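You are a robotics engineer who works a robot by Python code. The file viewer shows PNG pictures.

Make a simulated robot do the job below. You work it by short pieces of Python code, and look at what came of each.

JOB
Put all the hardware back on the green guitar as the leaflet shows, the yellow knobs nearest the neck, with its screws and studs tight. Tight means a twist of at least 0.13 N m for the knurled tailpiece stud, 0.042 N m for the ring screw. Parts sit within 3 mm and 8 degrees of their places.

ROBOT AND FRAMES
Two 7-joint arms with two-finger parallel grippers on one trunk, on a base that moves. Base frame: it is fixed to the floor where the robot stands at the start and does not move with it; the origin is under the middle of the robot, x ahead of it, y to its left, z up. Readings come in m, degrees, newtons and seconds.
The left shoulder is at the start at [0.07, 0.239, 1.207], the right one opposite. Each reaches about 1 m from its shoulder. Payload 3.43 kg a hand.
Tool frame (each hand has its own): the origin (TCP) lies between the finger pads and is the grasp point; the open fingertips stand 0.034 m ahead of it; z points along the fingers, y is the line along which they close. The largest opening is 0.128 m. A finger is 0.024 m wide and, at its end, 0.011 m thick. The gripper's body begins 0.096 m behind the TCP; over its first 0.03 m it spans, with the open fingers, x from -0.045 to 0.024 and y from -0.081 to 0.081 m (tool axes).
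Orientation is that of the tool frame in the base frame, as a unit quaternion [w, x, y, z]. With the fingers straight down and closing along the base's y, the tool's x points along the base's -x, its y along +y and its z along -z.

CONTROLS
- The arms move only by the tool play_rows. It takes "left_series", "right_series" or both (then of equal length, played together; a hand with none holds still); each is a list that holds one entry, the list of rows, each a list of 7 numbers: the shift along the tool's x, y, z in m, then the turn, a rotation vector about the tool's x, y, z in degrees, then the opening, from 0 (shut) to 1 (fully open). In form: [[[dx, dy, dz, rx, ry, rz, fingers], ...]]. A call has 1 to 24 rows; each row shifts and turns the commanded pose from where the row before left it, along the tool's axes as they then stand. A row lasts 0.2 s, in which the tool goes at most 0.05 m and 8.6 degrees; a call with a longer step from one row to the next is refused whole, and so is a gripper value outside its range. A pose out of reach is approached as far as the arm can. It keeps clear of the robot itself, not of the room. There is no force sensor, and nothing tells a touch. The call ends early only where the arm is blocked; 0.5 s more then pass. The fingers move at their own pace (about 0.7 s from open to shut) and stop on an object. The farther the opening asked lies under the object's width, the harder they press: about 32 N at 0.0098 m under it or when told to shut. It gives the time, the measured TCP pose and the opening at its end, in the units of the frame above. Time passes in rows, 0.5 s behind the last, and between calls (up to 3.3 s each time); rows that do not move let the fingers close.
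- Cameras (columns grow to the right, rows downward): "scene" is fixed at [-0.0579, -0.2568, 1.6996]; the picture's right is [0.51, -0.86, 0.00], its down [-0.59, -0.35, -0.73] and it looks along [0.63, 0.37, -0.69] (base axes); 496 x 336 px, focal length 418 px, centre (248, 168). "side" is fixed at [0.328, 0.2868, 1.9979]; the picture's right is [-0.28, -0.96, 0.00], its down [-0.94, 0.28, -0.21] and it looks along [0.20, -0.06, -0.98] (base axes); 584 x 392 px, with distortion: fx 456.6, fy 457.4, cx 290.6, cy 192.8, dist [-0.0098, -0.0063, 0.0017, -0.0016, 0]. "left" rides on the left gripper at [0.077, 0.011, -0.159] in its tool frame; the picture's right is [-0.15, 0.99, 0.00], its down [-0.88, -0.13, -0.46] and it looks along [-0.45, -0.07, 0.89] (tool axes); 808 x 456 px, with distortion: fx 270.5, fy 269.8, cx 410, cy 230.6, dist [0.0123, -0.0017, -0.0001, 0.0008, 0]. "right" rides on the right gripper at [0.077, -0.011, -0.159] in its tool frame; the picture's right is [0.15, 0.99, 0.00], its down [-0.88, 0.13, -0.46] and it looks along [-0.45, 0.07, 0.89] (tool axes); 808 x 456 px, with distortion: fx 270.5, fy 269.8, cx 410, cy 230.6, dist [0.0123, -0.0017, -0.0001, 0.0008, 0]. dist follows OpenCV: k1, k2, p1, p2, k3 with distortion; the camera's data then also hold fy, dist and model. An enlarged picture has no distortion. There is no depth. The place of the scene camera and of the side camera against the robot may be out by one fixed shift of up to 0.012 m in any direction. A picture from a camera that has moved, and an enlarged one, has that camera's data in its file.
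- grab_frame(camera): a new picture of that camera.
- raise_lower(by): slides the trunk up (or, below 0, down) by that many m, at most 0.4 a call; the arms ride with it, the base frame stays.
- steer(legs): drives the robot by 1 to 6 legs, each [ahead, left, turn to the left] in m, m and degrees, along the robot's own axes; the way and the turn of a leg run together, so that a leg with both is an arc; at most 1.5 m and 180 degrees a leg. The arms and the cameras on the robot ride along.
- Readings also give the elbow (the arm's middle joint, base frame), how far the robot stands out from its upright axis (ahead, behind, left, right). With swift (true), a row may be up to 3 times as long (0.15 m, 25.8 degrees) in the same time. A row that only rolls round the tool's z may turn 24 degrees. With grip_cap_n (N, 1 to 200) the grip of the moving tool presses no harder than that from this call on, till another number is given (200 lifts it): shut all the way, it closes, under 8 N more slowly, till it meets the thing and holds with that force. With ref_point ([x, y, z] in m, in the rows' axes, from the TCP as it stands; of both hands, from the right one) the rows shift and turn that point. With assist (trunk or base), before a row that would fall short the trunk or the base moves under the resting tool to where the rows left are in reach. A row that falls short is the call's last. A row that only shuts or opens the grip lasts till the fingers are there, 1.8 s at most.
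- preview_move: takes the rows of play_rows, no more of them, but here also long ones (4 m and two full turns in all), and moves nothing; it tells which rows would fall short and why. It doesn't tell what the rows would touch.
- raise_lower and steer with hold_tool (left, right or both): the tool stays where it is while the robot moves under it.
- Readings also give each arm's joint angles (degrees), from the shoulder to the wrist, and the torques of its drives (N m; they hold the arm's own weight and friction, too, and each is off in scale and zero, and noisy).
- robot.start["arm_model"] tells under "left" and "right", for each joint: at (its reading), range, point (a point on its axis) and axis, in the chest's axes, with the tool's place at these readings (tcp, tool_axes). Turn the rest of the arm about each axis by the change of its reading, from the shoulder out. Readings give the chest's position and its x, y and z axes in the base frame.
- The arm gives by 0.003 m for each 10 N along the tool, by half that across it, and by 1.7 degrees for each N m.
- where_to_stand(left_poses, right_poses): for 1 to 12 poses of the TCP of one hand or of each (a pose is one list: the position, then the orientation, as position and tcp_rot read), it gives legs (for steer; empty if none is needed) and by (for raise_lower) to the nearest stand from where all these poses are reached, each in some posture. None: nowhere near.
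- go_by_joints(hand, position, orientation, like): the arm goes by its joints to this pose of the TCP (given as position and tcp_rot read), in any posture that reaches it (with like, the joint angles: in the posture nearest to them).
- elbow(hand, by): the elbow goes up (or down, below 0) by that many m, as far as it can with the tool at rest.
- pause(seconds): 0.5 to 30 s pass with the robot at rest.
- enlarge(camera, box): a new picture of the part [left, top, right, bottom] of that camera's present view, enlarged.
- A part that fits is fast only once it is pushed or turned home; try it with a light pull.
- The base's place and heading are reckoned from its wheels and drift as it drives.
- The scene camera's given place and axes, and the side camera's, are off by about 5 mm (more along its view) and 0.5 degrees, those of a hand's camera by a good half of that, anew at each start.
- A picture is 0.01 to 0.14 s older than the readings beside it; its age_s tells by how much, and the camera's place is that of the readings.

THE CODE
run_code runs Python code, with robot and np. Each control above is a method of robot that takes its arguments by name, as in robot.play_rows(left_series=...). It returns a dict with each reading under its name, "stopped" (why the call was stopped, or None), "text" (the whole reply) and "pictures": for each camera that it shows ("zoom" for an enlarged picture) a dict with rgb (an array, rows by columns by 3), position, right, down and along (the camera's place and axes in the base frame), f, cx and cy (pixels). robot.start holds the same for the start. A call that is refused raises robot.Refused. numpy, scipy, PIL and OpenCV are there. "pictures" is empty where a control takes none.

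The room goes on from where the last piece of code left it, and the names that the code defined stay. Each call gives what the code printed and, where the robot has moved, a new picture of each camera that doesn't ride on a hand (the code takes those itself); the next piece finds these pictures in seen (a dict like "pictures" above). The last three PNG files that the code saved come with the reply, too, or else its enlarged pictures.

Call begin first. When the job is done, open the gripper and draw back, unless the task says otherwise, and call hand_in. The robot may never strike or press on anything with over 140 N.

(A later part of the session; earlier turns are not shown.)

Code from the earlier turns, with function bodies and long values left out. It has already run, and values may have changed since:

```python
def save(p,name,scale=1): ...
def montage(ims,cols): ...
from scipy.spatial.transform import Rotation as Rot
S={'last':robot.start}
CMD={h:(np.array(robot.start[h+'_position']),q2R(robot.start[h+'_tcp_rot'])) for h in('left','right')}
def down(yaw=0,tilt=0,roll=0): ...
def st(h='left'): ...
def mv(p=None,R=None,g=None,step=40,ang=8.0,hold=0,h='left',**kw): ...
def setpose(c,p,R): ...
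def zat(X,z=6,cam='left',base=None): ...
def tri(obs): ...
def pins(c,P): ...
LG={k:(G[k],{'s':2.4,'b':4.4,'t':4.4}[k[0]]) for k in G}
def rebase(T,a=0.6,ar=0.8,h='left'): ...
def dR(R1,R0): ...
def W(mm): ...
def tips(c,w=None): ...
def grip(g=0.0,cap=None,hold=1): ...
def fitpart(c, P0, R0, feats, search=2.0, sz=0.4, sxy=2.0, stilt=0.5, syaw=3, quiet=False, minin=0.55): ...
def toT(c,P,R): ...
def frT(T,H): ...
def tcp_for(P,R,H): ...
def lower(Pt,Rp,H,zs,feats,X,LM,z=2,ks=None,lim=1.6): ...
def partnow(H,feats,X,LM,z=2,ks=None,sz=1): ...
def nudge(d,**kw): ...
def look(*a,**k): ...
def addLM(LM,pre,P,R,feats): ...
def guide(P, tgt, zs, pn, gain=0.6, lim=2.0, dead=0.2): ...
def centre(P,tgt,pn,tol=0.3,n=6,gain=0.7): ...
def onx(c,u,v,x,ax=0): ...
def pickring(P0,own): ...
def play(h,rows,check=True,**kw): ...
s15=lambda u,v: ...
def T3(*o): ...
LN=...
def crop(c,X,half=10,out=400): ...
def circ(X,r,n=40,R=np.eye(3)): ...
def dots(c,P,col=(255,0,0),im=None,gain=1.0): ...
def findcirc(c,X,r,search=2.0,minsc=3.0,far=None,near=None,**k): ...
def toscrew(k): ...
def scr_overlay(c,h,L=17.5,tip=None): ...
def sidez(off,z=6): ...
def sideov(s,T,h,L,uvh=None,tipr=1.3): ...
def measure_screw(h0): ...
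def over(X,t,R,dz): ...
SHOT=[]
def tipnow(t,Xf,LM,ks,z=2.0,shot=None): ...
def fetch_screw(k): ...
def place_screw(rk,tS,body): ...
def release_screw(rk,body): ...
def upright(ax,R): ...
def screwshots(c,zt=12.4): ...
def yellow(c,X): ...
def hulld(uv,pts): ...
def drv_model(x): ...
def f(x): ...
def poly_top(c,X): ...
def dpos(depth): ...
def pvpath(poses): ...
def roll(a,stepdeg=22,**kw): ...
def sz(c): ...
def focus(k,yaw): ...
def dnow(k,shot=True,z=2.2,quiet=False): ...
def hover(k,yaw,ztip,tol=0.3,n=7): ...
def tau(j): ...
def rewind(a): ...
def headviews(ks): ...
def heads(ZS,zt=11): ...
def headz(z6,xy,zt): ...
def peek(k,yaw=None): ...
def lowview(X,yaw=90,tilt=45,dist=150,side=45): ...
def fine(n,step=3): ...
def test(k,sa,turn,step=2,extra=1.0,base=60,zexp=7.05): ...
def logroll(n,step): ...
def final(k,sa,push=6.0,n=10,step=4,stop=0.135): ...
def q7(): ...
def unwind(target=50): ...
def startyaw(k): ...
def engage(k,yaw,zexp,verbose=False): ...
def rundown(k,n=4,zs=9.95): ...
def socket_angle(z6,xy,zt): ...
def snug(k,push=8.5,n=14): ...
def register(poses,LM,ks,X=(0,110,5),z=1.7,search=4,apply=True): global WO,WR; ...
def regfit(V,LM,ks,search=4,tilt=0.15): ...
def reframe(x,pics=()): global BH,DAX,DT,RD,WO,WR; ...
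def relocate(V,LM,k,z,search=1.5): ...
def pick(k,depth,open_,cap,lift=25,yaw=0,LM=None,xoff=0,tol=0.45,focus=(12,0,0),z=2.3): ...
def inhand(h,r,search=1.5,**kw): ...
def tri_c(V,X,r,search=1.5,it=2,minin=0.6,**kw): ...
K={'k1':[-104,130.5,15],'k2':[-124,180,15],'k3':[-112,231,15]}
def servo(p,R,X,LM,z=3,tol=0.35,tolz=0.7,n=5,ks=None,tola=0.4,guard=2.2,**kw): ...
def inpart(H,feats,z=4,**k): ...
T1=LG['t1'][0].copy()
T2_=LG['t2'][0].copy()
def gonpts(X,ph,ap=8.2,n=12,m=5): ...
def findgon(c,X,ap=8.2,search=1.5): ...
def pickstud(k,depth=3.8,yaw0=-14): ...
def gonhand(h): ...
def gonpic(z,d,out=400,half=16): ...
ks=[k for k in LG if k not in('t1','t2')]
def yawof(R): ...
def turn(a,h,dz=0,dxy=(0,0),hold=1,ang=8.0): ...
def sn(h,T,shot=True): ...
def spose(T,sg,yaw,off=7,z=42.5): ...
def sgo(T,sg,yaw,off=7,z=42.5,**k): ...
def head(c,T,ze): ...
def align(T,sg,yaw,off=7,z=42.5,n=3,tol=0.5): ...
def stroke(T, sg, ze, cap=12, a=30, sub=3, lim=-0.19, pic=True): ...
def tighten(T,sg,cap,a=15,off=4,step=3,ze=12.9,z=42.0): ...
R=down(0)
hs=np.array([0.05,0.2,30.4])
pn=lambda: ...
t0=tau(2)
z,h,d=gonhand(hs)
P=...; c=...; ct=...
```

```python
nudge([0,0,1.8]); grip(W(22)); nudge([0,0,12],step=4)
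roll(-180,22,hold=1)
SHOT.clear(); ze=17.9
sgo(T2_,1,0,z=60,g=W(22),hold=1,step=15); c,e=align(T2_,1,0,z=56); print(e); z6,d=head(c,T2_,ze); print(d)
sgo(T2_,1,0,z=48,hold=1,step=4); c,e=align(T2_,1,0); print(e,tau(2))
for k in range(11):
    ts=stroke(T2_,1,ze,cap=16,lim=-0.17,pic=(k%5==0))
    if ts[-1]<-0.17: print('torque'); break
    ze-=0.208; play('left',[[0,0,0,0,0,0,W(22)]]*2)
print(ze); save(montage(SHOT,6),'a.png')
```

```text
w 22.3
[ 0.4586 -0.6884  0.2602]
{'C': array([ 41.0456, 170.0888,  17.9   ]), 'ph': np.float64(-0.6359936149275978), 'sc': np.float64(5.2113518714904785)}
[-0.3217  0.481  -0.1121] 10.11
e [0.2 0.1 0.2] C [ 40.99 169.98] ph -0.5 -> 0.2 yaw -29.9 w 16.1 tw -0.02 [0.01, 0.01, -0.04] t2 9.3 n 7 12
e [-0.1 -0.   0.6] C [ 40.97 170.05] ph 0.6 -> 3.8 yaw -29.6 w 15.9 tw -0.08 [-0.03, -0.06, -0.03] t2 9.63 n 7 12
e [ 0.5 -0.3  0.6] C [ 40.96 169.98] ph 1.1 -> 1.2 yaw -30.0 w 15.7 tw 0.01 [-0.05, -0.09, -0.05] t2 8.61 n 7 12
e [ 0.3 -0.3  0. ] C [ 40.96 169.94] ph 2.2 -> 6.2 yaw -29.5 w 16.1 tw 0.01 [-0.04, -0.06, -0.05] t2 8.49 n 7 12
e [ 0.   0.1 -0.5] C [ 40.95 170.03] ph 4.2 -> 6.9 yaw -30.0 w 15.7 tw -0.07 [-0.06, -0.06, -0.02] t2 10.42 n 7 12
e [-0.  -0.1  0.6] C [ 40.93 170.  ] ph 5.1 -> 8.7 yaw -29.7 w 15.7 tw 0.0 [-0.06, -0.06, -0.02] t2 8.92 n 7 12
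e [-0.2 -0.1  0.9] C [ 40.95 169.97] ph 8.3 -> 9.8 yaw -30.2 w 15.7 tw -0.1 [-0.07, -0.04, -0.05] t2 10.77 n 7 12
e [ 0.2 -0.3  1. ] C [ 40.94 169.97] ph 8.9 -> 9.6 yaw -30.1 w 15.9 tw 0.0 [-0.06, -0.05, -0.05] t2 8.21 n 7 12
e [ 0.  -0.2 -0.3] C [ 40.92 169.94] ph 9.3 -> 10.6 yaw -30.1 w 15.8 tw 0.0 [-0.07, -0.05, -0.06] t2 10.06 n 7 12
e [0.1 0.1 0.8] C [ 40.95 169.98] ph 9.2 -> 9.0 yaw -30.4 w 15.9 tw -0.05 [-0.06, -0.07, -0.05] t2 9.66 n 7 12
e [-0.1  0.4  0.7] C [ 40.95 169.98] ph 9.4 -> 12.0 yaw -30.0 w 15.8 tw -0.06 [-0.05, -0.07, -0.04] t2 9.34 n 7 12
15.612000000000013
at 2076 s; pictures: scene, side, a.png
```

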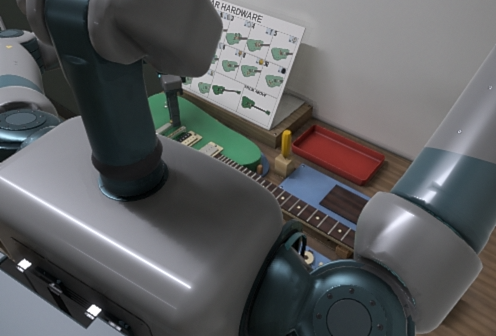

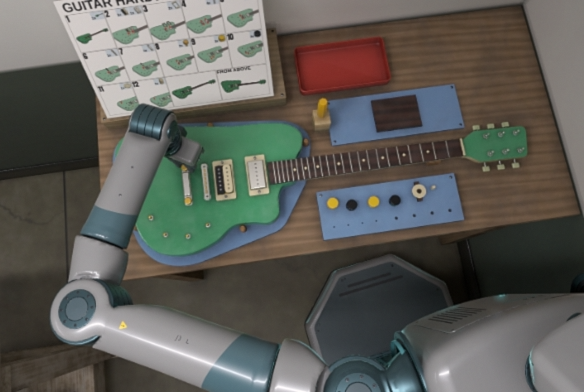

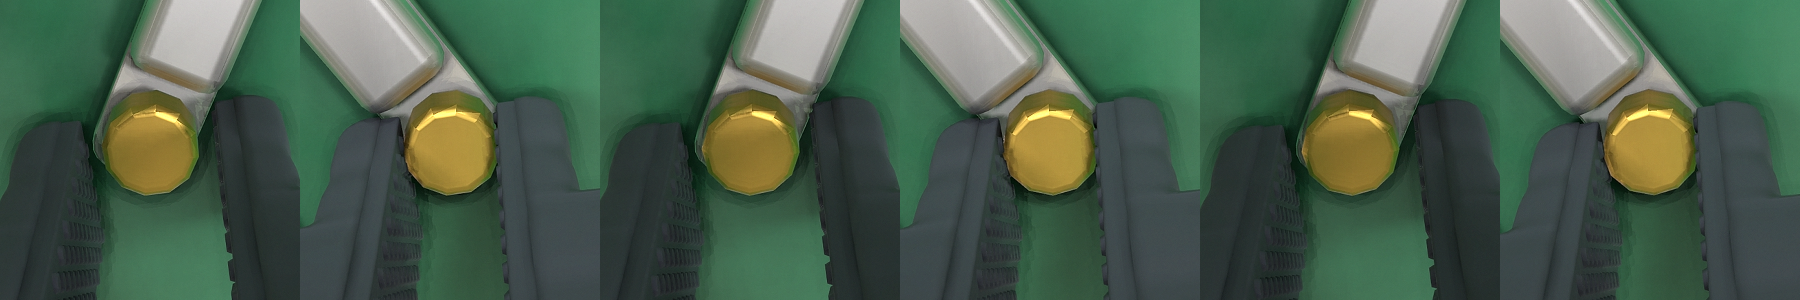

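```python
SHOT.clear()
for k in range(14):
    ts=stroke(T2_,1,ze,cap=18,lim=-0.17,sub=(3 if ze>13.6 else 6),pic=True)
    if ts[-1]<-0.17: print('torque'); break
    ze=max(ze-0.208,12.9); play('left',[[0,0,0,0,0,0,W(22)]]*2)
print(ze); save(montage(SHOT[-4:],4),'a.png')
```

```text
e [ 0.2 -0.3  1.1] C [ 40.94 169.96] ph 9.7 -> 10.9 yaw -30.1 w 15.6 tw -0.07 [-0.04, -0.05, -0.05] t2 9.39 n 7 12
e [ 0.3 -0.6 -0. ] C [ 40.92 169.99] ph 10.9 -> 11.6 yaw -30.1 w 15.4 tw -0.03 [-0.08, -0.07, -0.07] t2 9.41 n 7 12
e [-0.2  0.2 -0.3] C [ 40.92 169.98] ph 12.7 -> -13.9 yaw -29.8 w 15.6 tw 0.0 [-0.08, -0.04, -0.04] t2 8.3 n 7 12
e [-0.3  0.3 -0.1] C [ 40.95 169.96] ph -13.4 -> -14.5 yaw -30.1 w 15.7 tw -0.01 [-0.07, -0.07, -0.07] t2 9.71 n 7 12
e [ 0.1 -0.5  0.8] C [ 40.92 170.  ] ph -13.1 -> -14.1 yaw -30.2 w 15.6 tw -0.01 [-0.08, -0.05, -0.08] t2 8.22 n 7 12
e [-0.4  0.3 -0.5] C [ 40.95 169.98] ph -12.4 -> -13.0 yaw -30.2 w 15.8 tw -0.02 [-0.07, -0.02, -0.04] t2 10.27 n 7 12
e [-0.5  0.2 -0.2] C [ 40.92 169.97] ph -11.5 -> -13.4 yaw -30.3 w 15.5 tw -0.08 [-0.09, -0.09, -0.08] t2 12.35 n 7 12
e [-0.3  0.5 -1. ] C [ 40.96 170.02] ph -11.9 -> -13.4 yaw -30.3 w 15.4 tw -0.07 [-0.07, -0.07, -0.08] t2 10.79 n 7 12
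e [-0.3  0.3 -0. ] C [ 40.95 170.03] ph -11.8 -> -11.8 yaw -30.2 w 15.8 tw -0.03 [-0.06, -0.04, -0.03] t2 9.69 n 7 12
e [ 0.3 -0.1 -0.2] C [ 40.95 170.02] ph -11.4 -> -11.9 yaw -30.3 w 15.8 tw -0.01 [-0.08, -0.1, -0.12] t2 10.45 n 7 12
e [-0.2  0.3  0.3] C [ 40.95 170.04] ph -11.5 -> -10.7 yaw 20.0 w 15.7 tw -0.01 [-0.18] t2 9.76 n 7 7
torque
13.53200000000001
at 2180 s; pictures: scene, side, a.png
```

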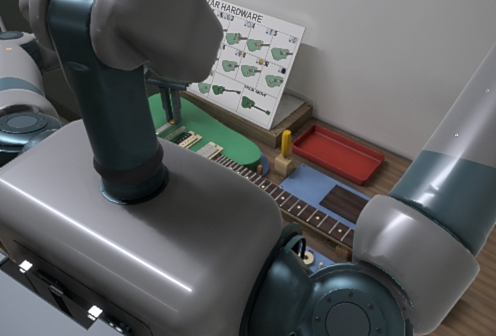

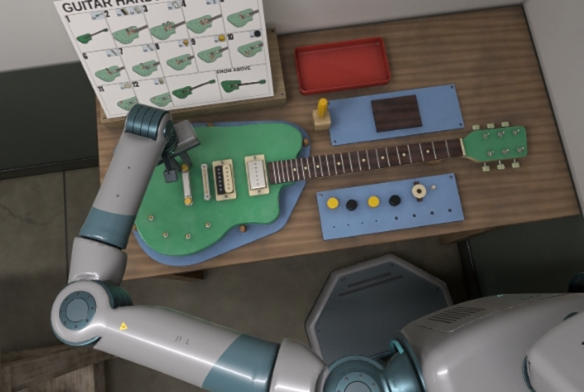

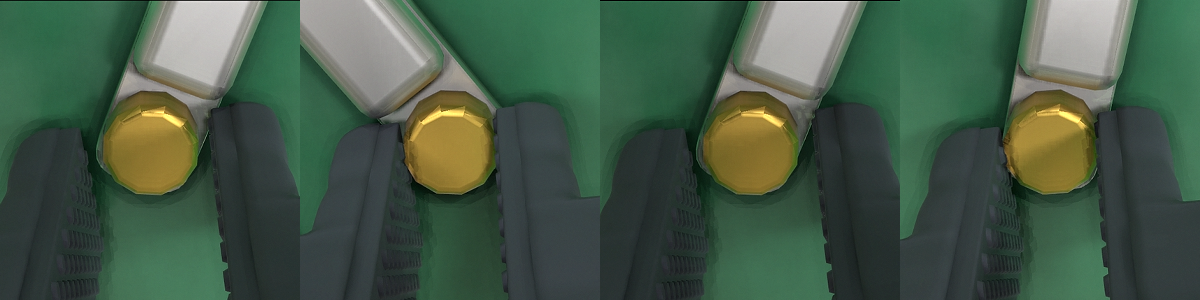

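```python
SHOT.clear()
for i in range(4): o=tighten(T2_,1,200,ze=13.5)
save(montage(SHOT,4),'a.png')
```

```text
e [-0.1  0.1  0. ] ph0 -13.4 [ 40.82 170.07  13.5 ]
w 15.4 0.0
tw [-0.07 -0.15 -0.14 -0.13 -0.16 -0.21 -0.16 -0.19 -0.16 -0.21] mean last half -0.186 t5 [0.75 0.31 0.44 0.38 0.57 0.87 0.95 1.15 0.68 0.57] t2 [10.05  9.99  9.2   9.15  9.13 10.12 10.25 10.2  10.09 10.01]
ph1 -11.2 turned -2.2
e [ 0.2  0.  -0.6] ph0 -11.3 [ 40.81 170.08  13.5 ]
w 15.3 0.0
tw [-0.21 -0.21 -0.2  -0.21 -0.18 -0.16 -0.14 -0.12 -0.05 -0.16] mean last half -0.126 t5 [0.3  0.97 0.64 1.03 0.88 0.66 0.35 0.51 0.37 0.27] t2 [10.9  10.71 10.97 11.52 11.35 11.19 10.68 10.76 10.71 10.41]
ph1 13.1 turned 5.6
e [-0.2 -0.4  0.7] ph0 11.5 [ 40.85 170.06  13.5 ]
w 15.3 -0.06
tw [-0.15 -0.16 -0.15 -0.21 -0.24 -0.22 -0.18 -0.15 -0.14 -0.14] mean last half -0.166 t5 [ 0.15 -0.19  0.2  -0.21  0.11  0.1  -0.01 -0.31  0.15 -0.16] t2 [10.5   9.6   9.89  9.59  9.61  9.5   8.96  8.8   9.84  9.3 ]
ph1 7.8 turned 3.7
e [0.8 0.1 0.3] ph0 9.1 [ 40.78 170.01  13.5 ]
w 15.2 -0.04
tw [-0.14 -0.11 -0.15 -0.2  -0.19 -0.27 -0.21 -0.22 -0.19 -0.16] mean last half -0.210 t5 [-0.52 -0.58 -0.24 -0.33 -0.19 -0.33 -0.42  0.09  0.03  0.4 ] t2 [ 9.49  8.86  9.5   9.08  9.46  9.38  8.85  9.66 10.08 10.65]
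ph1 5.0 turned 4.1
at 2231 s; pictures: scene, side, a.png
```

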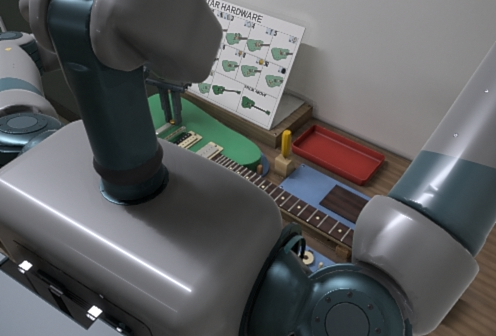

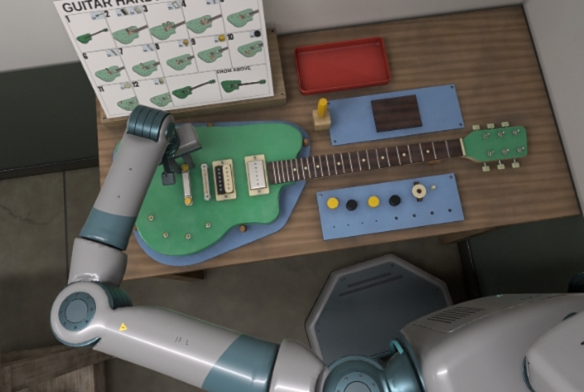

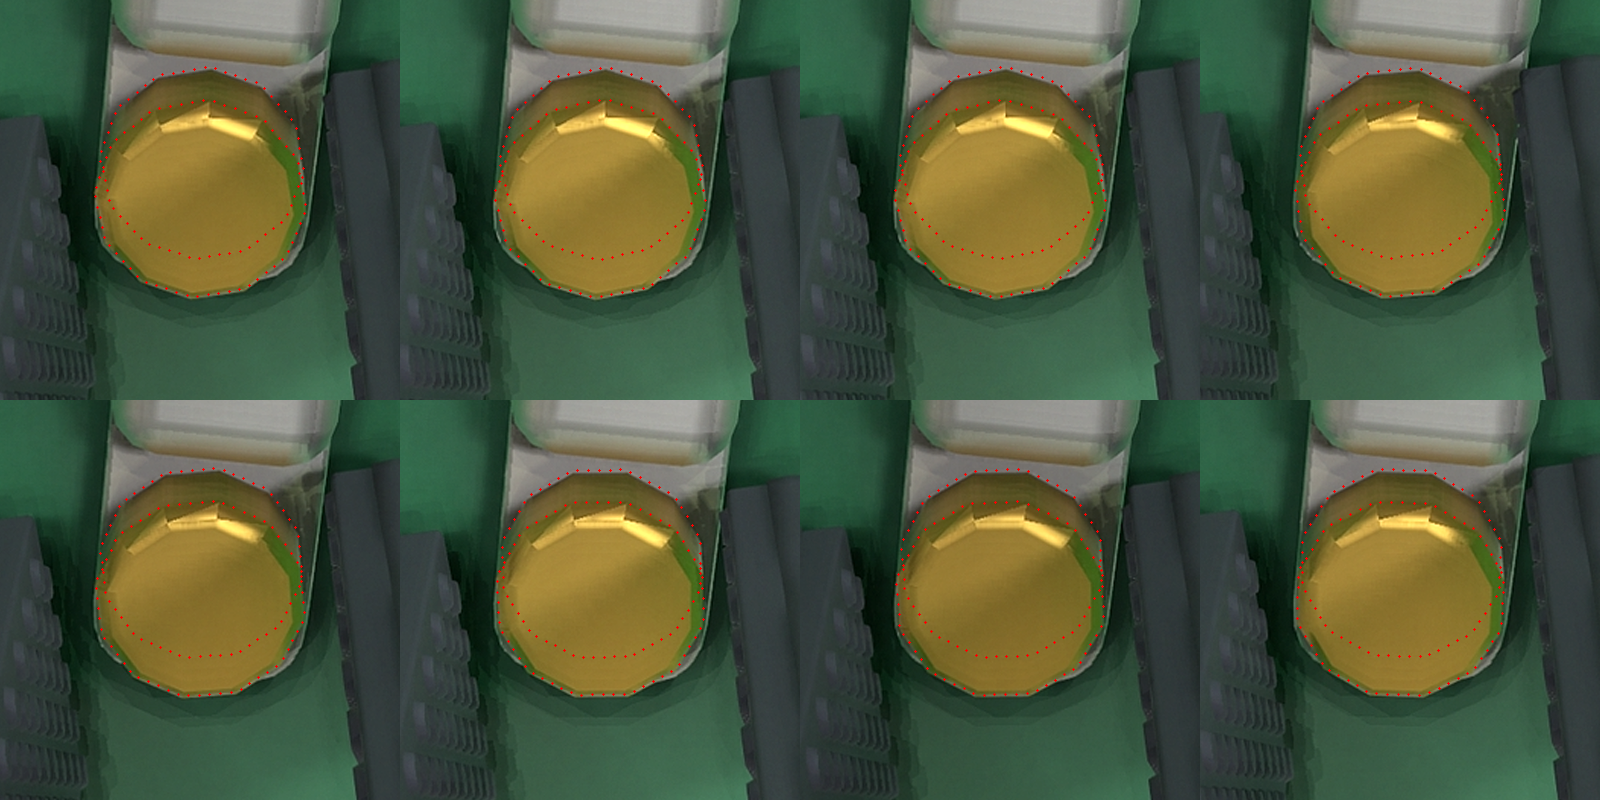

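```python
SHOT.clear()
for i in range(2): o=tighten(T2_,1,200,ze=13.3)
sgo(T2_,1,0,4,42); nudge([0,0,20],step=5)
V5=[]
for p,yaw,X in [([0,170,75],0,[-10,160,0]),([0,170,75],-85,[-10,165,0]),([0,170,75],-160,[0,165,0]),([0,170,75],-60,None),([0,170,75],80,[-10,160,0])]:
    mv(p,down(yaw),g=W(120),hold=2)
    if X is None: continue
    c=look(np.array(X,float),LG,1.8,ks); c['z']=[]
    for T in (T1,T2_):
        z6=zat(T+[0,0,10],6); setpose(z6,*c['T']); c['z'].append(z6)
    V5.append(c)
ims=[]
for j,T in enumerate((T1,T2_)):
    ob=[]
    for c in V5:
        d=findgon(c['z'][j],[T[0],T[1],13.1],search=0.9); print(d['C'].round(2),round(d['sc'],1)); ims.append(gonpic(c['z'][j],d,300,14))
        if d['sc']>4: ob.append((c['z'][j],*pins(c['z'][j],d['C'])))
    print(tri(ob))
save(montage(ims,4),'a.png')
```

```text
e [-0.1  0.1  0. ] ph0 5.6 [ 40.72 170.22  13.3 ]
w 15.1 -0.01
tw [-0.18 -0.14 -0.12 -0.12 -0.16 -0.2  -0.24 -0.2  -0.2  -0.16] mean last half -0.200 t5 [0.57 0.72 0.79 0.67 0.51 0.72 0.33 0.19 0.23 0.28] t2 [10.24 10.46  9.5   9.51  9.51 10.16  9.83  9.69  9.27  9.6 ]
ph1 1.3 turned 4.3
e [0.2 0.  0.2] ph0 1.6 [ 40.88 170.03  13.3 ]
w 15.2 -0.07
tw [-0.21 -0.21 -0.18 -0.14 -0.11 -0.2  -0.21 -0.23 -0.22 -0.23] mean last half -0.218 t5 [-0.32 -0.21 -0.37 -0.39 -0.35 -0.1  -0.41 -0.46 -0.12 -0.28] t2 [ 9.24  9.53  9.37  9.24  9.09  9.55 10.15 10.09  9.92  9.69]
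ph1 -1.9 turned 3.5
loc ['pm0', 'pm2', 'pm5', 'z3', 'z4', 'z5', 's3', 'k1', 'k4', 'g1', 'g2'] d [ 0.65  0.31 -0.8  -0.06  0.   -0.29] res 0.63
loc ['z0', 'z1', 'z2', 'z3', 'z4', 'z5', 'k2', 'k3', 'k4', 'sw', 'g1', 'g2'] d [ 0.64  0.67 -0.26  0.01  0.01 -0.25] res 0.58
loc ['pm2', 'pm5', 'z1', 'z4', 's4', 'k1', 'k2', 'k3', 'g1', 'g2'] d [ 0.71  0.61 -1.26 -0.01 -0.11 -0.15] res 0.38
loc ['z0', 'z1', 'z2', 'z3', 'z4', 's3', 's4', 'k1', 'k2', 'k4', 'g1', 'g2'] d [ 1.74  0.13 -0.29 -0.09 -0.02 -0.34] res 0.58
[-40.89 170.06  13.1 ] 5.6
[-40.91 169.87  13.1 ] 5.3
[-41.29 169.76  13.1 ] 5.7
[-41.01 170.04  13.1 ] 5.1
(array([-40.96, 169.95,  13.49]), [0.14, 0.13, 0.19, 0.05])
[ 41.23 170.04  13.1 ] 5.1
[ 41.13 169.89  13.1 ] 5.2
[ 40.81 169.87  13.1 ] 5.4
[ 41.1  170.12  13.1 ] 5.2
(array([ 40.97, 170.  ,  13.57]), [0.07, 0.11, 0.13, 0.03])
at 2274 s; pictures: scene, side, a.png
```

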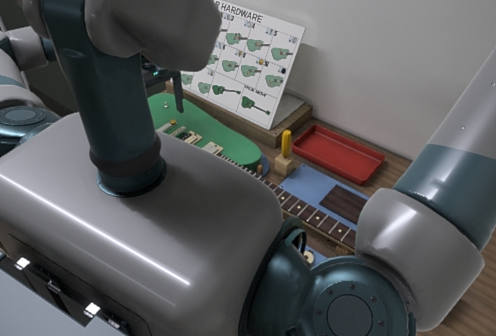

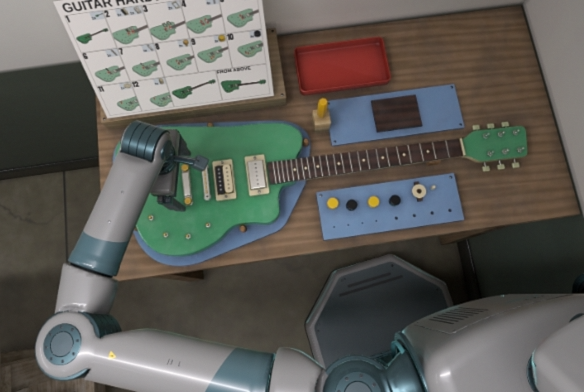

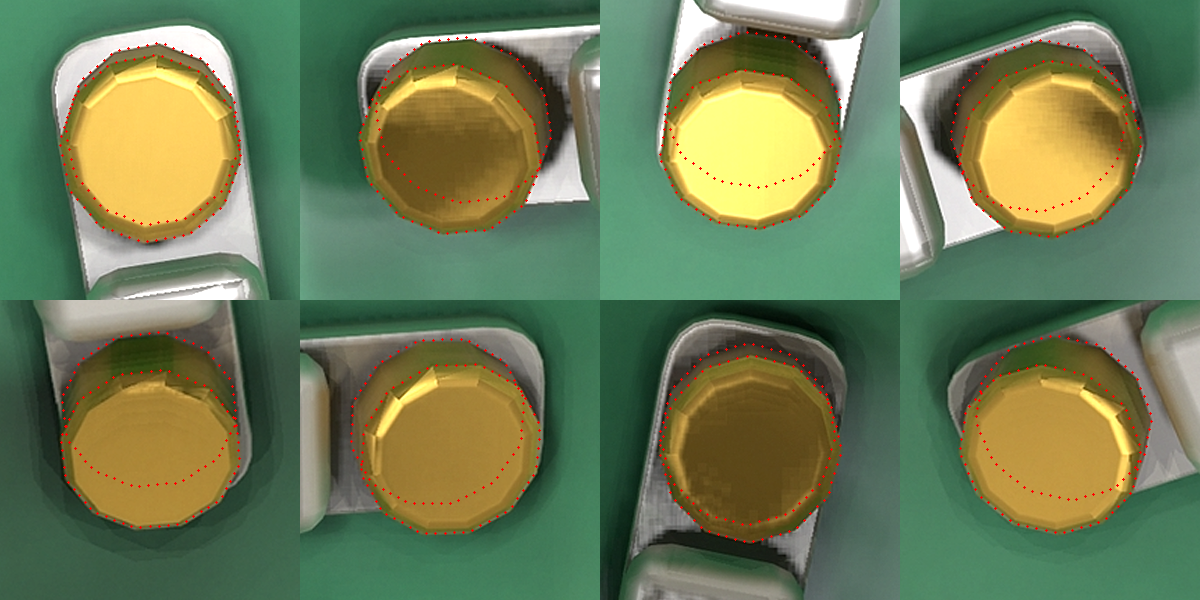

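```python
for k in ['y1','y2','n1','n2','wa','wao']: print(k,LN[k])
save(V5[0]['rgb'],'a.png',0.5)
```

```text
y1 (array([ -88.2788, -173.7296,  -21.7953]), np.float64(13.432993633541551))
y2 (array([ -98.4066, -273.7836,  -21.7508]), np.float64(13.416412920354901))
n1 (array([ -99.021 , -219.2633,  -22.2045]), np.float64(13.453982695463367))
n2 (array([-102.1952, -326.5681,  -21.9435]), np.float64(13.451377436371912))
wa (array([ -86.8559, -390.4305,  -26.0192]), np.float64(6.513371277578009))
wao (array([ -86.8357, -390.4589,  -26.0658]), np.float64(17.029512539305905))
at 2274 s; pictures: a.png
```

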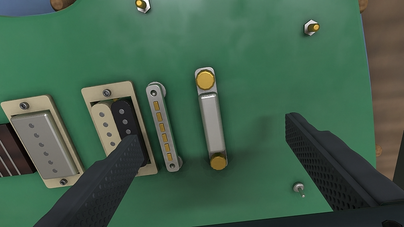

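```python
x=regfit(V5,LG,['k1','k2','k3','k4','s3','s4','sw','pm0','pm2','pm5','z0','z1','z2','z3','z4','z5']); reframe(x,V5)
for k in ['t1','t2']: LG.pop(k)
mv([-30,140,150],down(0),g=W(36),step=30); mv([-90,-100,130],down(0)); mv([-90,-174,80],down(0),hold=1)
c=look(LN['y1'][0]+[0,-30,0],LN,2.0); save(c['rgb'],'a.png')
hk=pick('y1',9,36,30,focus=(0,-30,0),z=2.0)
z,h,d=inhand(hk,13.43); print(h,d['r'],d['inl']); save(crop(z,z['T'][0]+z['T'][1]@hk,24,500)['rgb'],'b.png'); st()
```

```text
guitar shift [-0.16 -0.37  0.52  0.06 -0.06  0.28] n 36 res {'k1': 0.2, 'k2': 0.1, 'k3': 0.1, 'k4': 0.2, 'pm0': 0.2, 'pm2': 0.1, 'pm5': 0.1, 's3': 0.3, 's4': 0.2, 'sw': 0.2, 'z0': 0.1, 'z1': 0.1, 'z2': 0.1, 'z3': 0.1, 'z4': 0.1, 'z5': 0.1}
[[-0.32 -0.11 -0.12 -0.02 -0.   -0.03]
 [-0.3   0.27  0.39  0.03  0.02  0.02]
 [-0.    0.13 -0.74  0.02  0.    0.06]
 [ 0.77 -0.3   0.35 -0.05 -0.02 -0.06]]
loc ['y1', 'n1', 'y2', 'n2', 'wa', 'wao', 'o1', 'o2'] d [ 0.03  0.12  0.46  0.01  0.12 -0.02] res 0.6
servo 5 [-1.72 -0.4   0.69] [-0.22 -0.2  -0.15] 7.83
servo 5 [-0.77  0.1  -0.46] [-0.23 -0.25 -0.17] 8.14
servo 5 [ 0.14  0.61 -0.23] [-0.19 -0.25 -0.11] 8.24
servo 5 [ 1.43  2.03 -0.01] [-0.16 -0.18 -0.1 ] 7.91
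servo 5 [0.12 0.55 0.16] [-0.17 -0.2  -0.09] 7.84
servo 5 [-0.75 -0.46  0.33] [-0.2  -0.22 -0.12] 7.99
servo 5 [-0.81 -0.5   0.35] [-0.2  -0.21 -0.12] 8.05
servo 5 [ 0.41 -0.68 -0.58] [-0.14 -0.22 -0.08] 8.34
servo 5 [ 0.32 -0.19 -0.38] [-0.21 -0.25 -0.09] 8.02
h [ 0.46  0.42 24.61] ['y1', 'n1', 'y2', 'n2', 'o1']
w 25.9
[ 0.1585  0.0679 24.6151] 13.559363676090575 0.6041666666666666
l pos [ -89.1 -173.    43.6] err [-0.1  0.  -3.6] [-0.21 -0.25 -0.01] w 25.9 q [ 72  37 -86 134  75 -95  87] tau [20.65, 2.83, 8.36, 1.57, 0.17, -0.05, -0.07]
at 2290 s; pictures: scene, side, a.png, b.png
```

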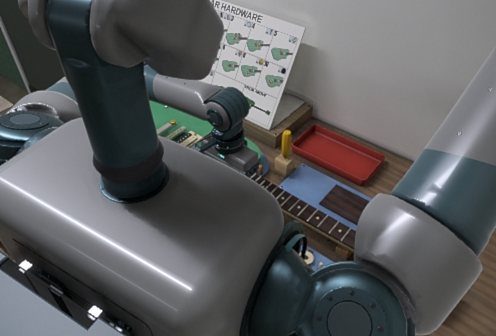

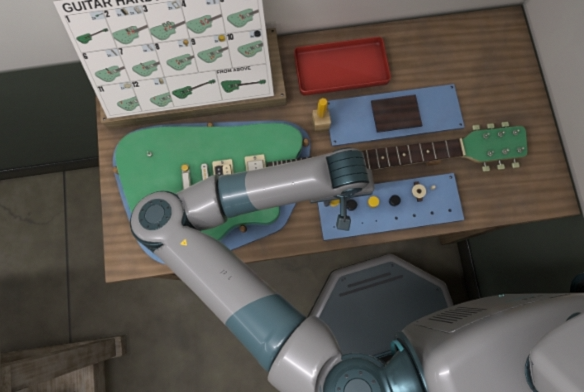

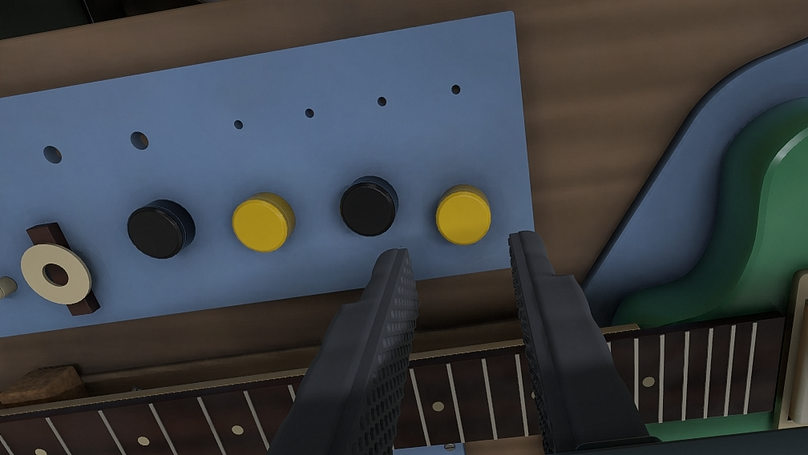

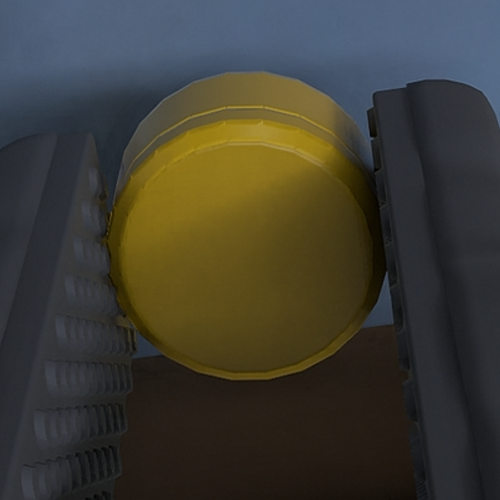

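```python
def toknob(kk,h,yaw=0,foc=(25,10,0)):
    global R,K,ksk,pn
    K=LG[kk][0].copy(); K[2]=0; R=down(yaw); ksk=[k for k in LG if k!=kk]; F=K+foc
    p=CMD['left'][0]; mv([p[0],p[1],140],down(0),step=30); mv([-90,-60,140],down(0)); mv([K[0],K[1],130],R); mv(over(K,h,R,60),R,hold=1,step=25)
    c=servo(over(K,h,R,42),R,F,LG,1.7,tol=0.8,n=3,step=15,ks=ksk); print(c['nm'])
    c=servo(over(K,h,R,32),R,F,LG,1.7,tol=0.3,tolz=0.8,n=5,step=5,ks=ksk)
    SHOT.clear(); pn=lambda: tipnow(h,F,LG,ksk,1.7,shot=(h,24))
    return pn()
hk=np.array([0.2,0.13,24.6])
c,P=toknob('k1',hk); save(c['rgb'],'b.png'); z,h,d=inhand(hk,13.43,1.0); print(h); t0=tau(2)
c,P=guide(P,K,[30,28.3,26.6,25],pn,lim=1.6)
save(montage(SHOT,5),'a.png')
```

```text
servo 10 [-0.33 -1.33 -1.62] [-0.33 -0.19 -0.14] 8.99
servo 8 [ 0.72  0.6  -0.27] [-0.02  0.1   0.34] 9.05
servo 9 [-0.06  0.12 -0.42] [ 0.22 -0.18 -0.15] 8.96
['pm0', 'pm2', 'z2', 'd0', 'd1', 'k2', 'k3', 'k4', 'g1']
servo 7 [-0.06  1.31  0.71] [ 0.24 -0.27 -0.21] 8.86
servo 7 [ 0.3  -0.38  0.38] [ 0.24 -0.2  -0.16] 9.2
servo 6 [-0.77  0.02  0.16] [ 0.22 -0.17 -0.17] 9.04
servo 6 [-0.83  0.1   0.08] [ 0.21 -0.16 -0.17] 9.02
servo 6 [-0.16 -0.2  -0.12] [ 0.23 -0.19 -0.16] 9.03
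n 6 tip [-104.33  129.99   31.88] cmd-true [0.2 0.2 0.1] tau [12.45, 6.83, 9.03, 0.66, 0.02, -0.01, -0.01]
[ 0.1682  0.0793 24.5998]
n 5 tip [-102.85  130.31   30.49] cmd-true [-1.3 -0.1 -0.4] tau [12.76, 6.91, 9.22, 0.68, 0.1, 0.09, -0.08]
n 4 tip [-103.34  130.18   27.92] cmd-true [-1.7 -0.1  0.5] tau [12.57, 7.93, 8.98, 0.58, 0.06, 0.12, -0.07]
n 5 tip [-103.96  130.1    26.66] cmd-true [-1.6 -0.   0.1] tau [12.37, 7.96, 8.67, 0.66, 0.05, 0.0, -0.04]
n 4 tip [-104.15  129.95   25.51] cmd-true [-1.5  0.1 -0.4] tau [11.88, 8.19, 8.29, 1.34, 0.27, -0.2, -0.04]
at 2303 s; pictures: scene, side, b.png, a.png
```

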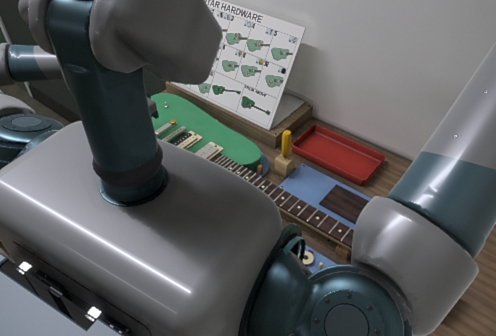

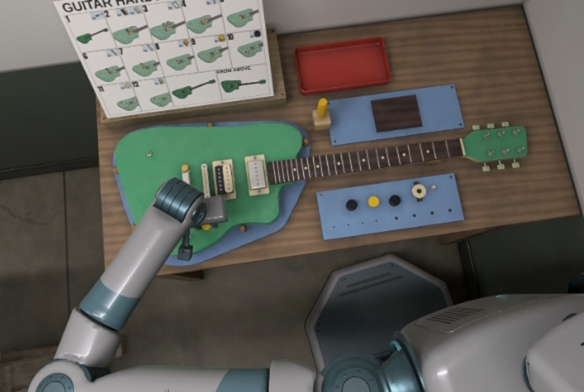

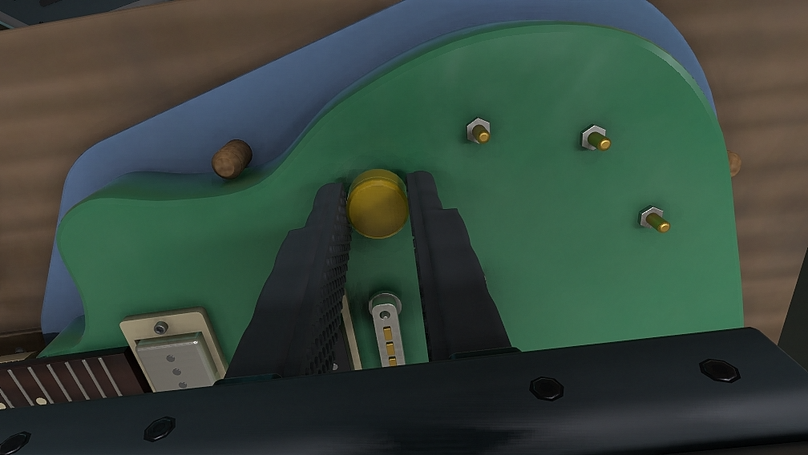

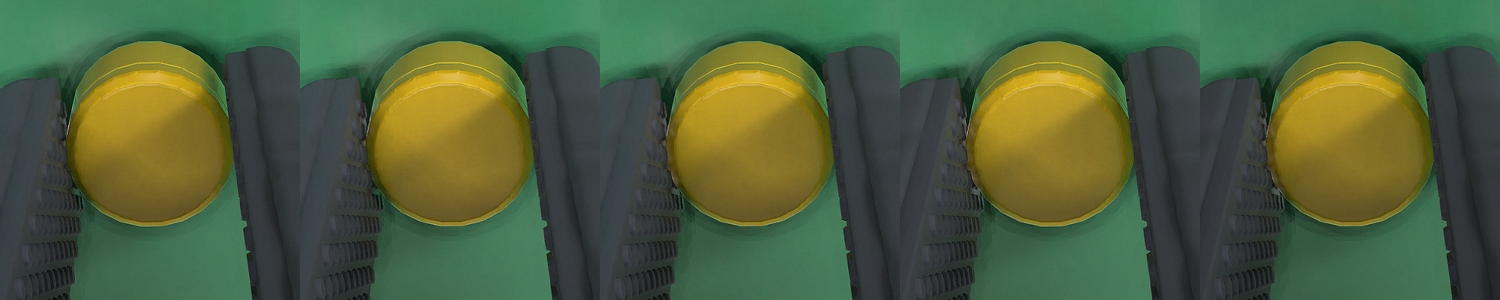

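```python
SHOT.clear()
def pushdown(P,n=10,dz=1.5,drop=4.6):
    for i in range(n):
        e=K[:2]-P[:2]; e[np.abs(e)<0.25]=0
        nudge([*(e*0.4),-dz],step=3); c,P=pn()
        if t0-tau(2)>drop: break
    return c,P
print(t0); c,P=pushdown(P)
z,h,d=inhand(hk,13.43,1.2); print(h); save(montage(SHOT,5),'a.png')
```

```text
9.03
n 4 tip [-104.17  129.88   22.63] cmd-true [-1.5  0.2  1. ] tau [11.27, 7.48, 7.67, 1.22, 0.53, -0.35, -0.02]
n 5 tip [-104.19  129.82   21.77] cmd-true [-1.5  0.3  0.4] tau [11.32, 7.44, 7.58, 1.24, 0.51, -0.37, -0.03]
n 5 tip [-104.17  129.89   19.84] cmd-true [-1.5  0.3  0.8] tau [11.35, 7.62, 7.64, 1.21, 0.51, -0.39, -0.03]
n 4 tip [-104.16  129.89   18.8 ] cmd-true [-1.5  0.3  0.3] tau [11.41, 7.5, 7.65, 1.07, 0.49, -0.36, -0.04]
n 4 tip [-104.17  129.88   17.51] cmd-true [-1.5  0.3  0.1] tau [10.88, 7.62, 7.41, 1.12, 0.5, -0.34, -0.05]
n 4 tip [-104.07  129.89   17.62] cmd-true [-1.6  0.3 -1.5] tau [9.45, 7.54, 6.3, 1.38, 0.57, -0.34, -0.06]
n 4 tip [-104.07  129.89   17.63] cmd-true [-1.6  0.3 -3. ] tau [8.18, 6.37, 4.8, 0.87, 0.51, -0.31, 0.01]
n 4 tip [-104.07  129.91   17.61] cmd-true [-1.6  0.3 -4.5] tau [7.12, 7.96, 3.96, 0.47, 0.36, -0.32, -0.09]
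[ 0.1478  0.0781 24.6   ]
at 2308 s; pictures: scene, side, a.png
```

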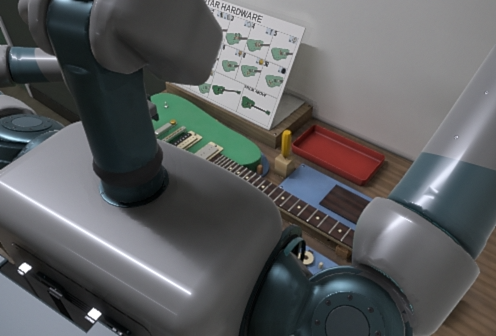

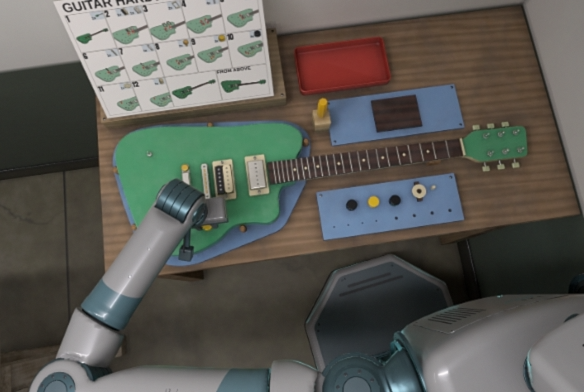

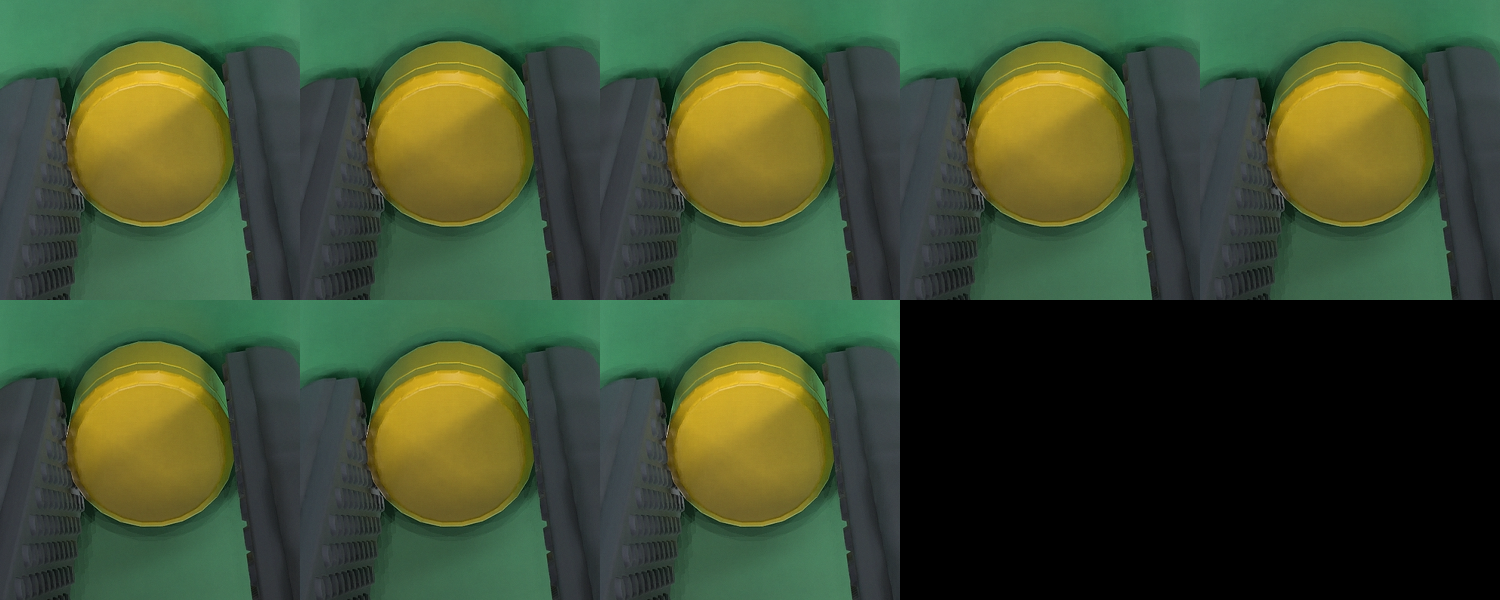

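```python
SHOT.clear()
nudge([1.0,0,4.5],step=3); c,P=pn()
for i in range(3):
    nudge([0,0,1.0]); c,P=pn()
    if tau(2)-t0>0.9: break
c,P=pushdown(P,dz=2.0,drop=3.3)
def letgo(P,h,open_=36):
    o=P[2]-(CMD['left'][0][2]-h[2]); nudge([0,0,o-0.2],step=3); grip(W(open_)); nudge([0,0,16],step=4); nudge([0,0,20],step=10)
letgo(P,hk)
c=look(K+[25,10,0],LG,1.7,ksk); d=findcirc(c,K+[0,0,17.6],13.43,1.5); print(d['C'],d['r'],d['inl'])
LG.pop('k1'); LG['y1']=(np.array([K[0],K[1],17.6]),13.43)
save(c['rgb'],'a.png')
```

```text
n 4 tip [-103.99  129.99   17.52] cmd-true [-0.7  0.1  0.1] tau [11.02, 7.61, 6.94, 0.54, -0.1, -0.35, 0.01]
n 5 tip [-103.58  129.99   18.05] cmd-true [-1.1  0.1  0.6] tau [11.99, 8.81, 7.93, 1.02, 0.08, -0.32, 0.01]
n 5 tip [-103.62  130.02   18.13] cmd-true [-1.1  0.1  1.5] tau [11.73, 9.86, 8.44, 0.16, -0.08, -0.76, -0.08]
n 4 tip [-103.6   130.03   18.11] cmd-true [-1.1  0.1  2.5] tau [13.81, 9.23, 9.54, 1.03, -0.07, -1.0, 0.01]
n 4 tip [-103.59  130.01   18.01] cmd-true [-1.4  0.1  0.6] tau [12.36, 8.31, 8.8, 0.5, -0.11, -0.4, -0.06]
n 4 tip [-103.62  130.     18.08] cmd-true [-1.6  0.1 -1.5] tau [10.74, 9.03, 7.16, -0.32, -0.32, -0.59, -0.09]
n 5 tip [-103.61  130.01   18.  ] cmd-true [-1.8  0.2 -3.4] tau [8.62, 6.96, 5.49, 0.22, 0.19, -0.2, -0.04]
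w 36.1
loc ['pm0', 'pm2', 'z2', 'z4', 'd0', 'd1', 'k2', 'k3', 'k4', 'g1'] d [ 0.35 -0.37 -0.22 -0.05 -0.01 -0.02] res 0.45
[-103.4995  129.8942   17.6   ] 13.516064716335261 0.9583333333333334
at 2315 s; pictures: scene, side, a.png
```

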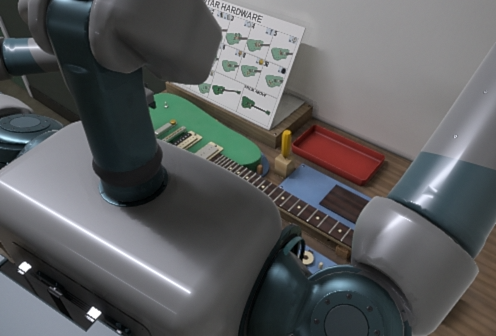

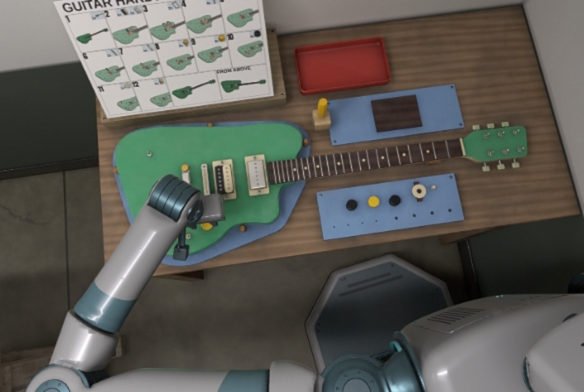

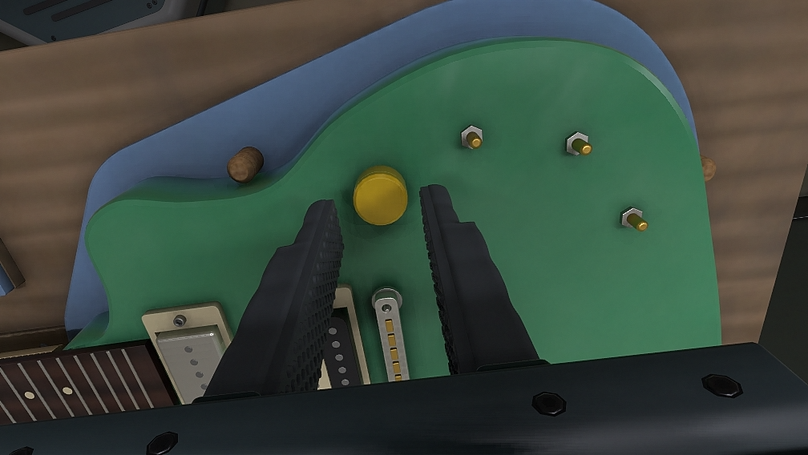

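```python
AM=robot.start['arm_model']['left']; print(type(AM), AM if not isinstance(AM,dict) else {k:(v if k!='joints' else v[:2]) for k,v in AM.items()})
print([k for k in S['last'] if k not in('pictures',)]); print({k:S['last'][k] for k in S['last'] if 'chest' in k})
```

```text
<class 'dict'> {'at': [104.75, 54.61, -78.57, 126.41, 111.13, -103.26, 75.19], 'range': [[-66.0, 170.0], [-23.0, 147.0], [-147.0, 147.0], [2.0, 144.0], [-164.0, 164.0], [-115.0, 115.0], [-172.0, 172.0]], 'point': [[0.0657, 0.1625, 0.0007], [0.0657, 0.2386, 0.0008], [0.1376, 0.3434, 0.02], [0.3289, 0.5693, 0.078], [0.3843, 0.4783, 0.1145], [0.4411, 0.263, 0.1673], [0.4414, 0.263, 0.1123]], 'axis': [[0.0, -1.0, -0.0007], [-0.258, -0.0007, 0.9661], [-0.5596, -0.8151, -0.15], [0.409, -0.1141, -0.9054], [-0.2481, 0.9409, -0.2307], [-0.9666, -0.2564, -0.0061], [-0.0062, -0.0003, 1.0]], 'slides': [False, False, False, False, False, False, False], 'tcp': [0.4426, 0.2631, -0.0687], 'tool_axes': [[-1.0, -0.0007, -0.0062], [-0.0007, 1.0, 0.0003], [0.0062, 0.0003, -1.0]]}
['stopped', 'text', 't', 'left_position', 'left_tcp_rot', 'left_gripper_width', 'left_joint angles', 'left_joint torques', 'left_elbow', 'right_position', 'right_tcp_rot', 'right_gripper_width', 'right_joint angles', 'right_joint torques', 'right_elbow', "left joints allow a turn about the tool's z of", 'trunk travel left (down, up)', 'robot x, y, heading', 'stands out', 'chest position', 'chest axes']
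{'chest position': [0.0849, 0.0017, 1.2813], 'chest axes': [[1.0, -0.0009, -0.0032], [0.0009, 1.0, -0.0014], [0.0032, 0.0014, 1.0]]}
at 2315 s; pictures: none, as the robot has not moved
```

```python
def jac():
    q=np.array(S['last']['left_joint angles'])-AM['at']; P=np.array(AM['point'],float); A=np.array(AM['axis'],float); t=np.array(AM['tcp'],float)+np.array(AM['tool_axes'][2])*0.03
    for i in range(7):
        Rq=Rot.from_rotvec(A[i]/np.linalg.norm(A[i])*np.radians(q[i])).as_matrix()
        P[i+1:]=(P[i+1:]-P[i])@Rq.T+P[i]; A[i+1:]=A[i+1:]@Rq.T; t=Rq@(t-P[i])+P[i]
    return np.cross(A,t-P)   # 7x3, chest axes
def taus(): return np.array(S['last']['left_joint torques'],float)
def force(tf):
    # force of the world on the hand (N): x ahead, y left, z up
    J=jac()[:6]; w=1/np.array([.5,.6,.25,.35,.15,.15]); return -np.linalg.lstsq(J*w[:,None],(taus()-tf)[:6]*w,rcond=None)[0]
def regrip(C,hz,cap=30,open_=36):
    global TF
    R=down(0); p=C-R@[0,0.13,hz]
    c=servo(p,R,K+[25,10,0],LG,1.7,tol=0.35,tolz=0.8,n=6,step=5,ks=ksk)
    ts=[]
    for dz in (1.5,-1.5): nudge([0,0,dz]); ts.append(taus())
    TF=np.mean(ts+[taus()],0); c=look(K+[25,10,0],LG,1.7,ksk,quiet=True); h=toT(c,C,np.eye(3))[0]; print('h',h.round(2),'c-t',(CMD['left'][0]-c['T'][0]).round(1))
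    grip(0,cap); return h
ksk=[k for k in LG if k!='y1']
hk2=regrip(np.array([-103.65,129.9,18.0]),25)
def pn():
    c,P=tipnow(hk2,K+[25,10,0],LG,ksk,1.7); print('   F',force(TF).round(1)); return c,P
c,P=pn(); z0=P[2]
for i in range(4):
    nudge([0,0,1.0]); c,P=pn()
    if P[2]-z0>1 or force(TF)[2]<-7: break
z,h,d=inhand(hk2,13.43,1.2); print(h); save(crop(z,z['T'][0]+z['T'][1]@hk2,24,300)['rgb'],'b.png')
```

```text
servo 6 [ 1.07 -0.57 -0.1 ] [ 0.14 -0.29 -0.21] 9.02
servo 5 [ 1.2   0.12 -0.45] [ 0.11 -0.28 -0.21] 8.98
servo 6 [-0.15  0.78 -0.52] [ 0.11 -0.3  -0.21] 8.96
servo 5 [-0.27 -0.07 -0.8 ] [ 0.1  -0.31 -0.19] 8.89
h [-0.78 -0.27 24.26] c-t [ 0.9 -0.3  0.7]
w 26.2
n 4 tip [-103.45  129.65   17.94] cmd-true [ 0.7 -0.1  0.8] tau [13.14, 6.51, 9.34, 0.74, -0.16, 0.35, -0.02]
   F [-1.7  0.6  1.1]
n 4 tip [-103.48  129.59   17.94] cmd-true [0.8 0.  1.8] tau [13.63, 7.21, 9.6, 2.67, 0.96, -0.06, 0.0]
   F [ 2.8  2.4 -4. ]
n 6 tip [-103.42  129.61   17.96] cmd-true [0.7 0.  2.8] tau [14.76, 7.28, 10.37, 3.06, 1.26, -0.2, 0.02]
   F [ 3.9  2.8 -7.6]
[-0.8587  0.098  24.2674]
at 2322 s; pictures: scene, side, b.png
```

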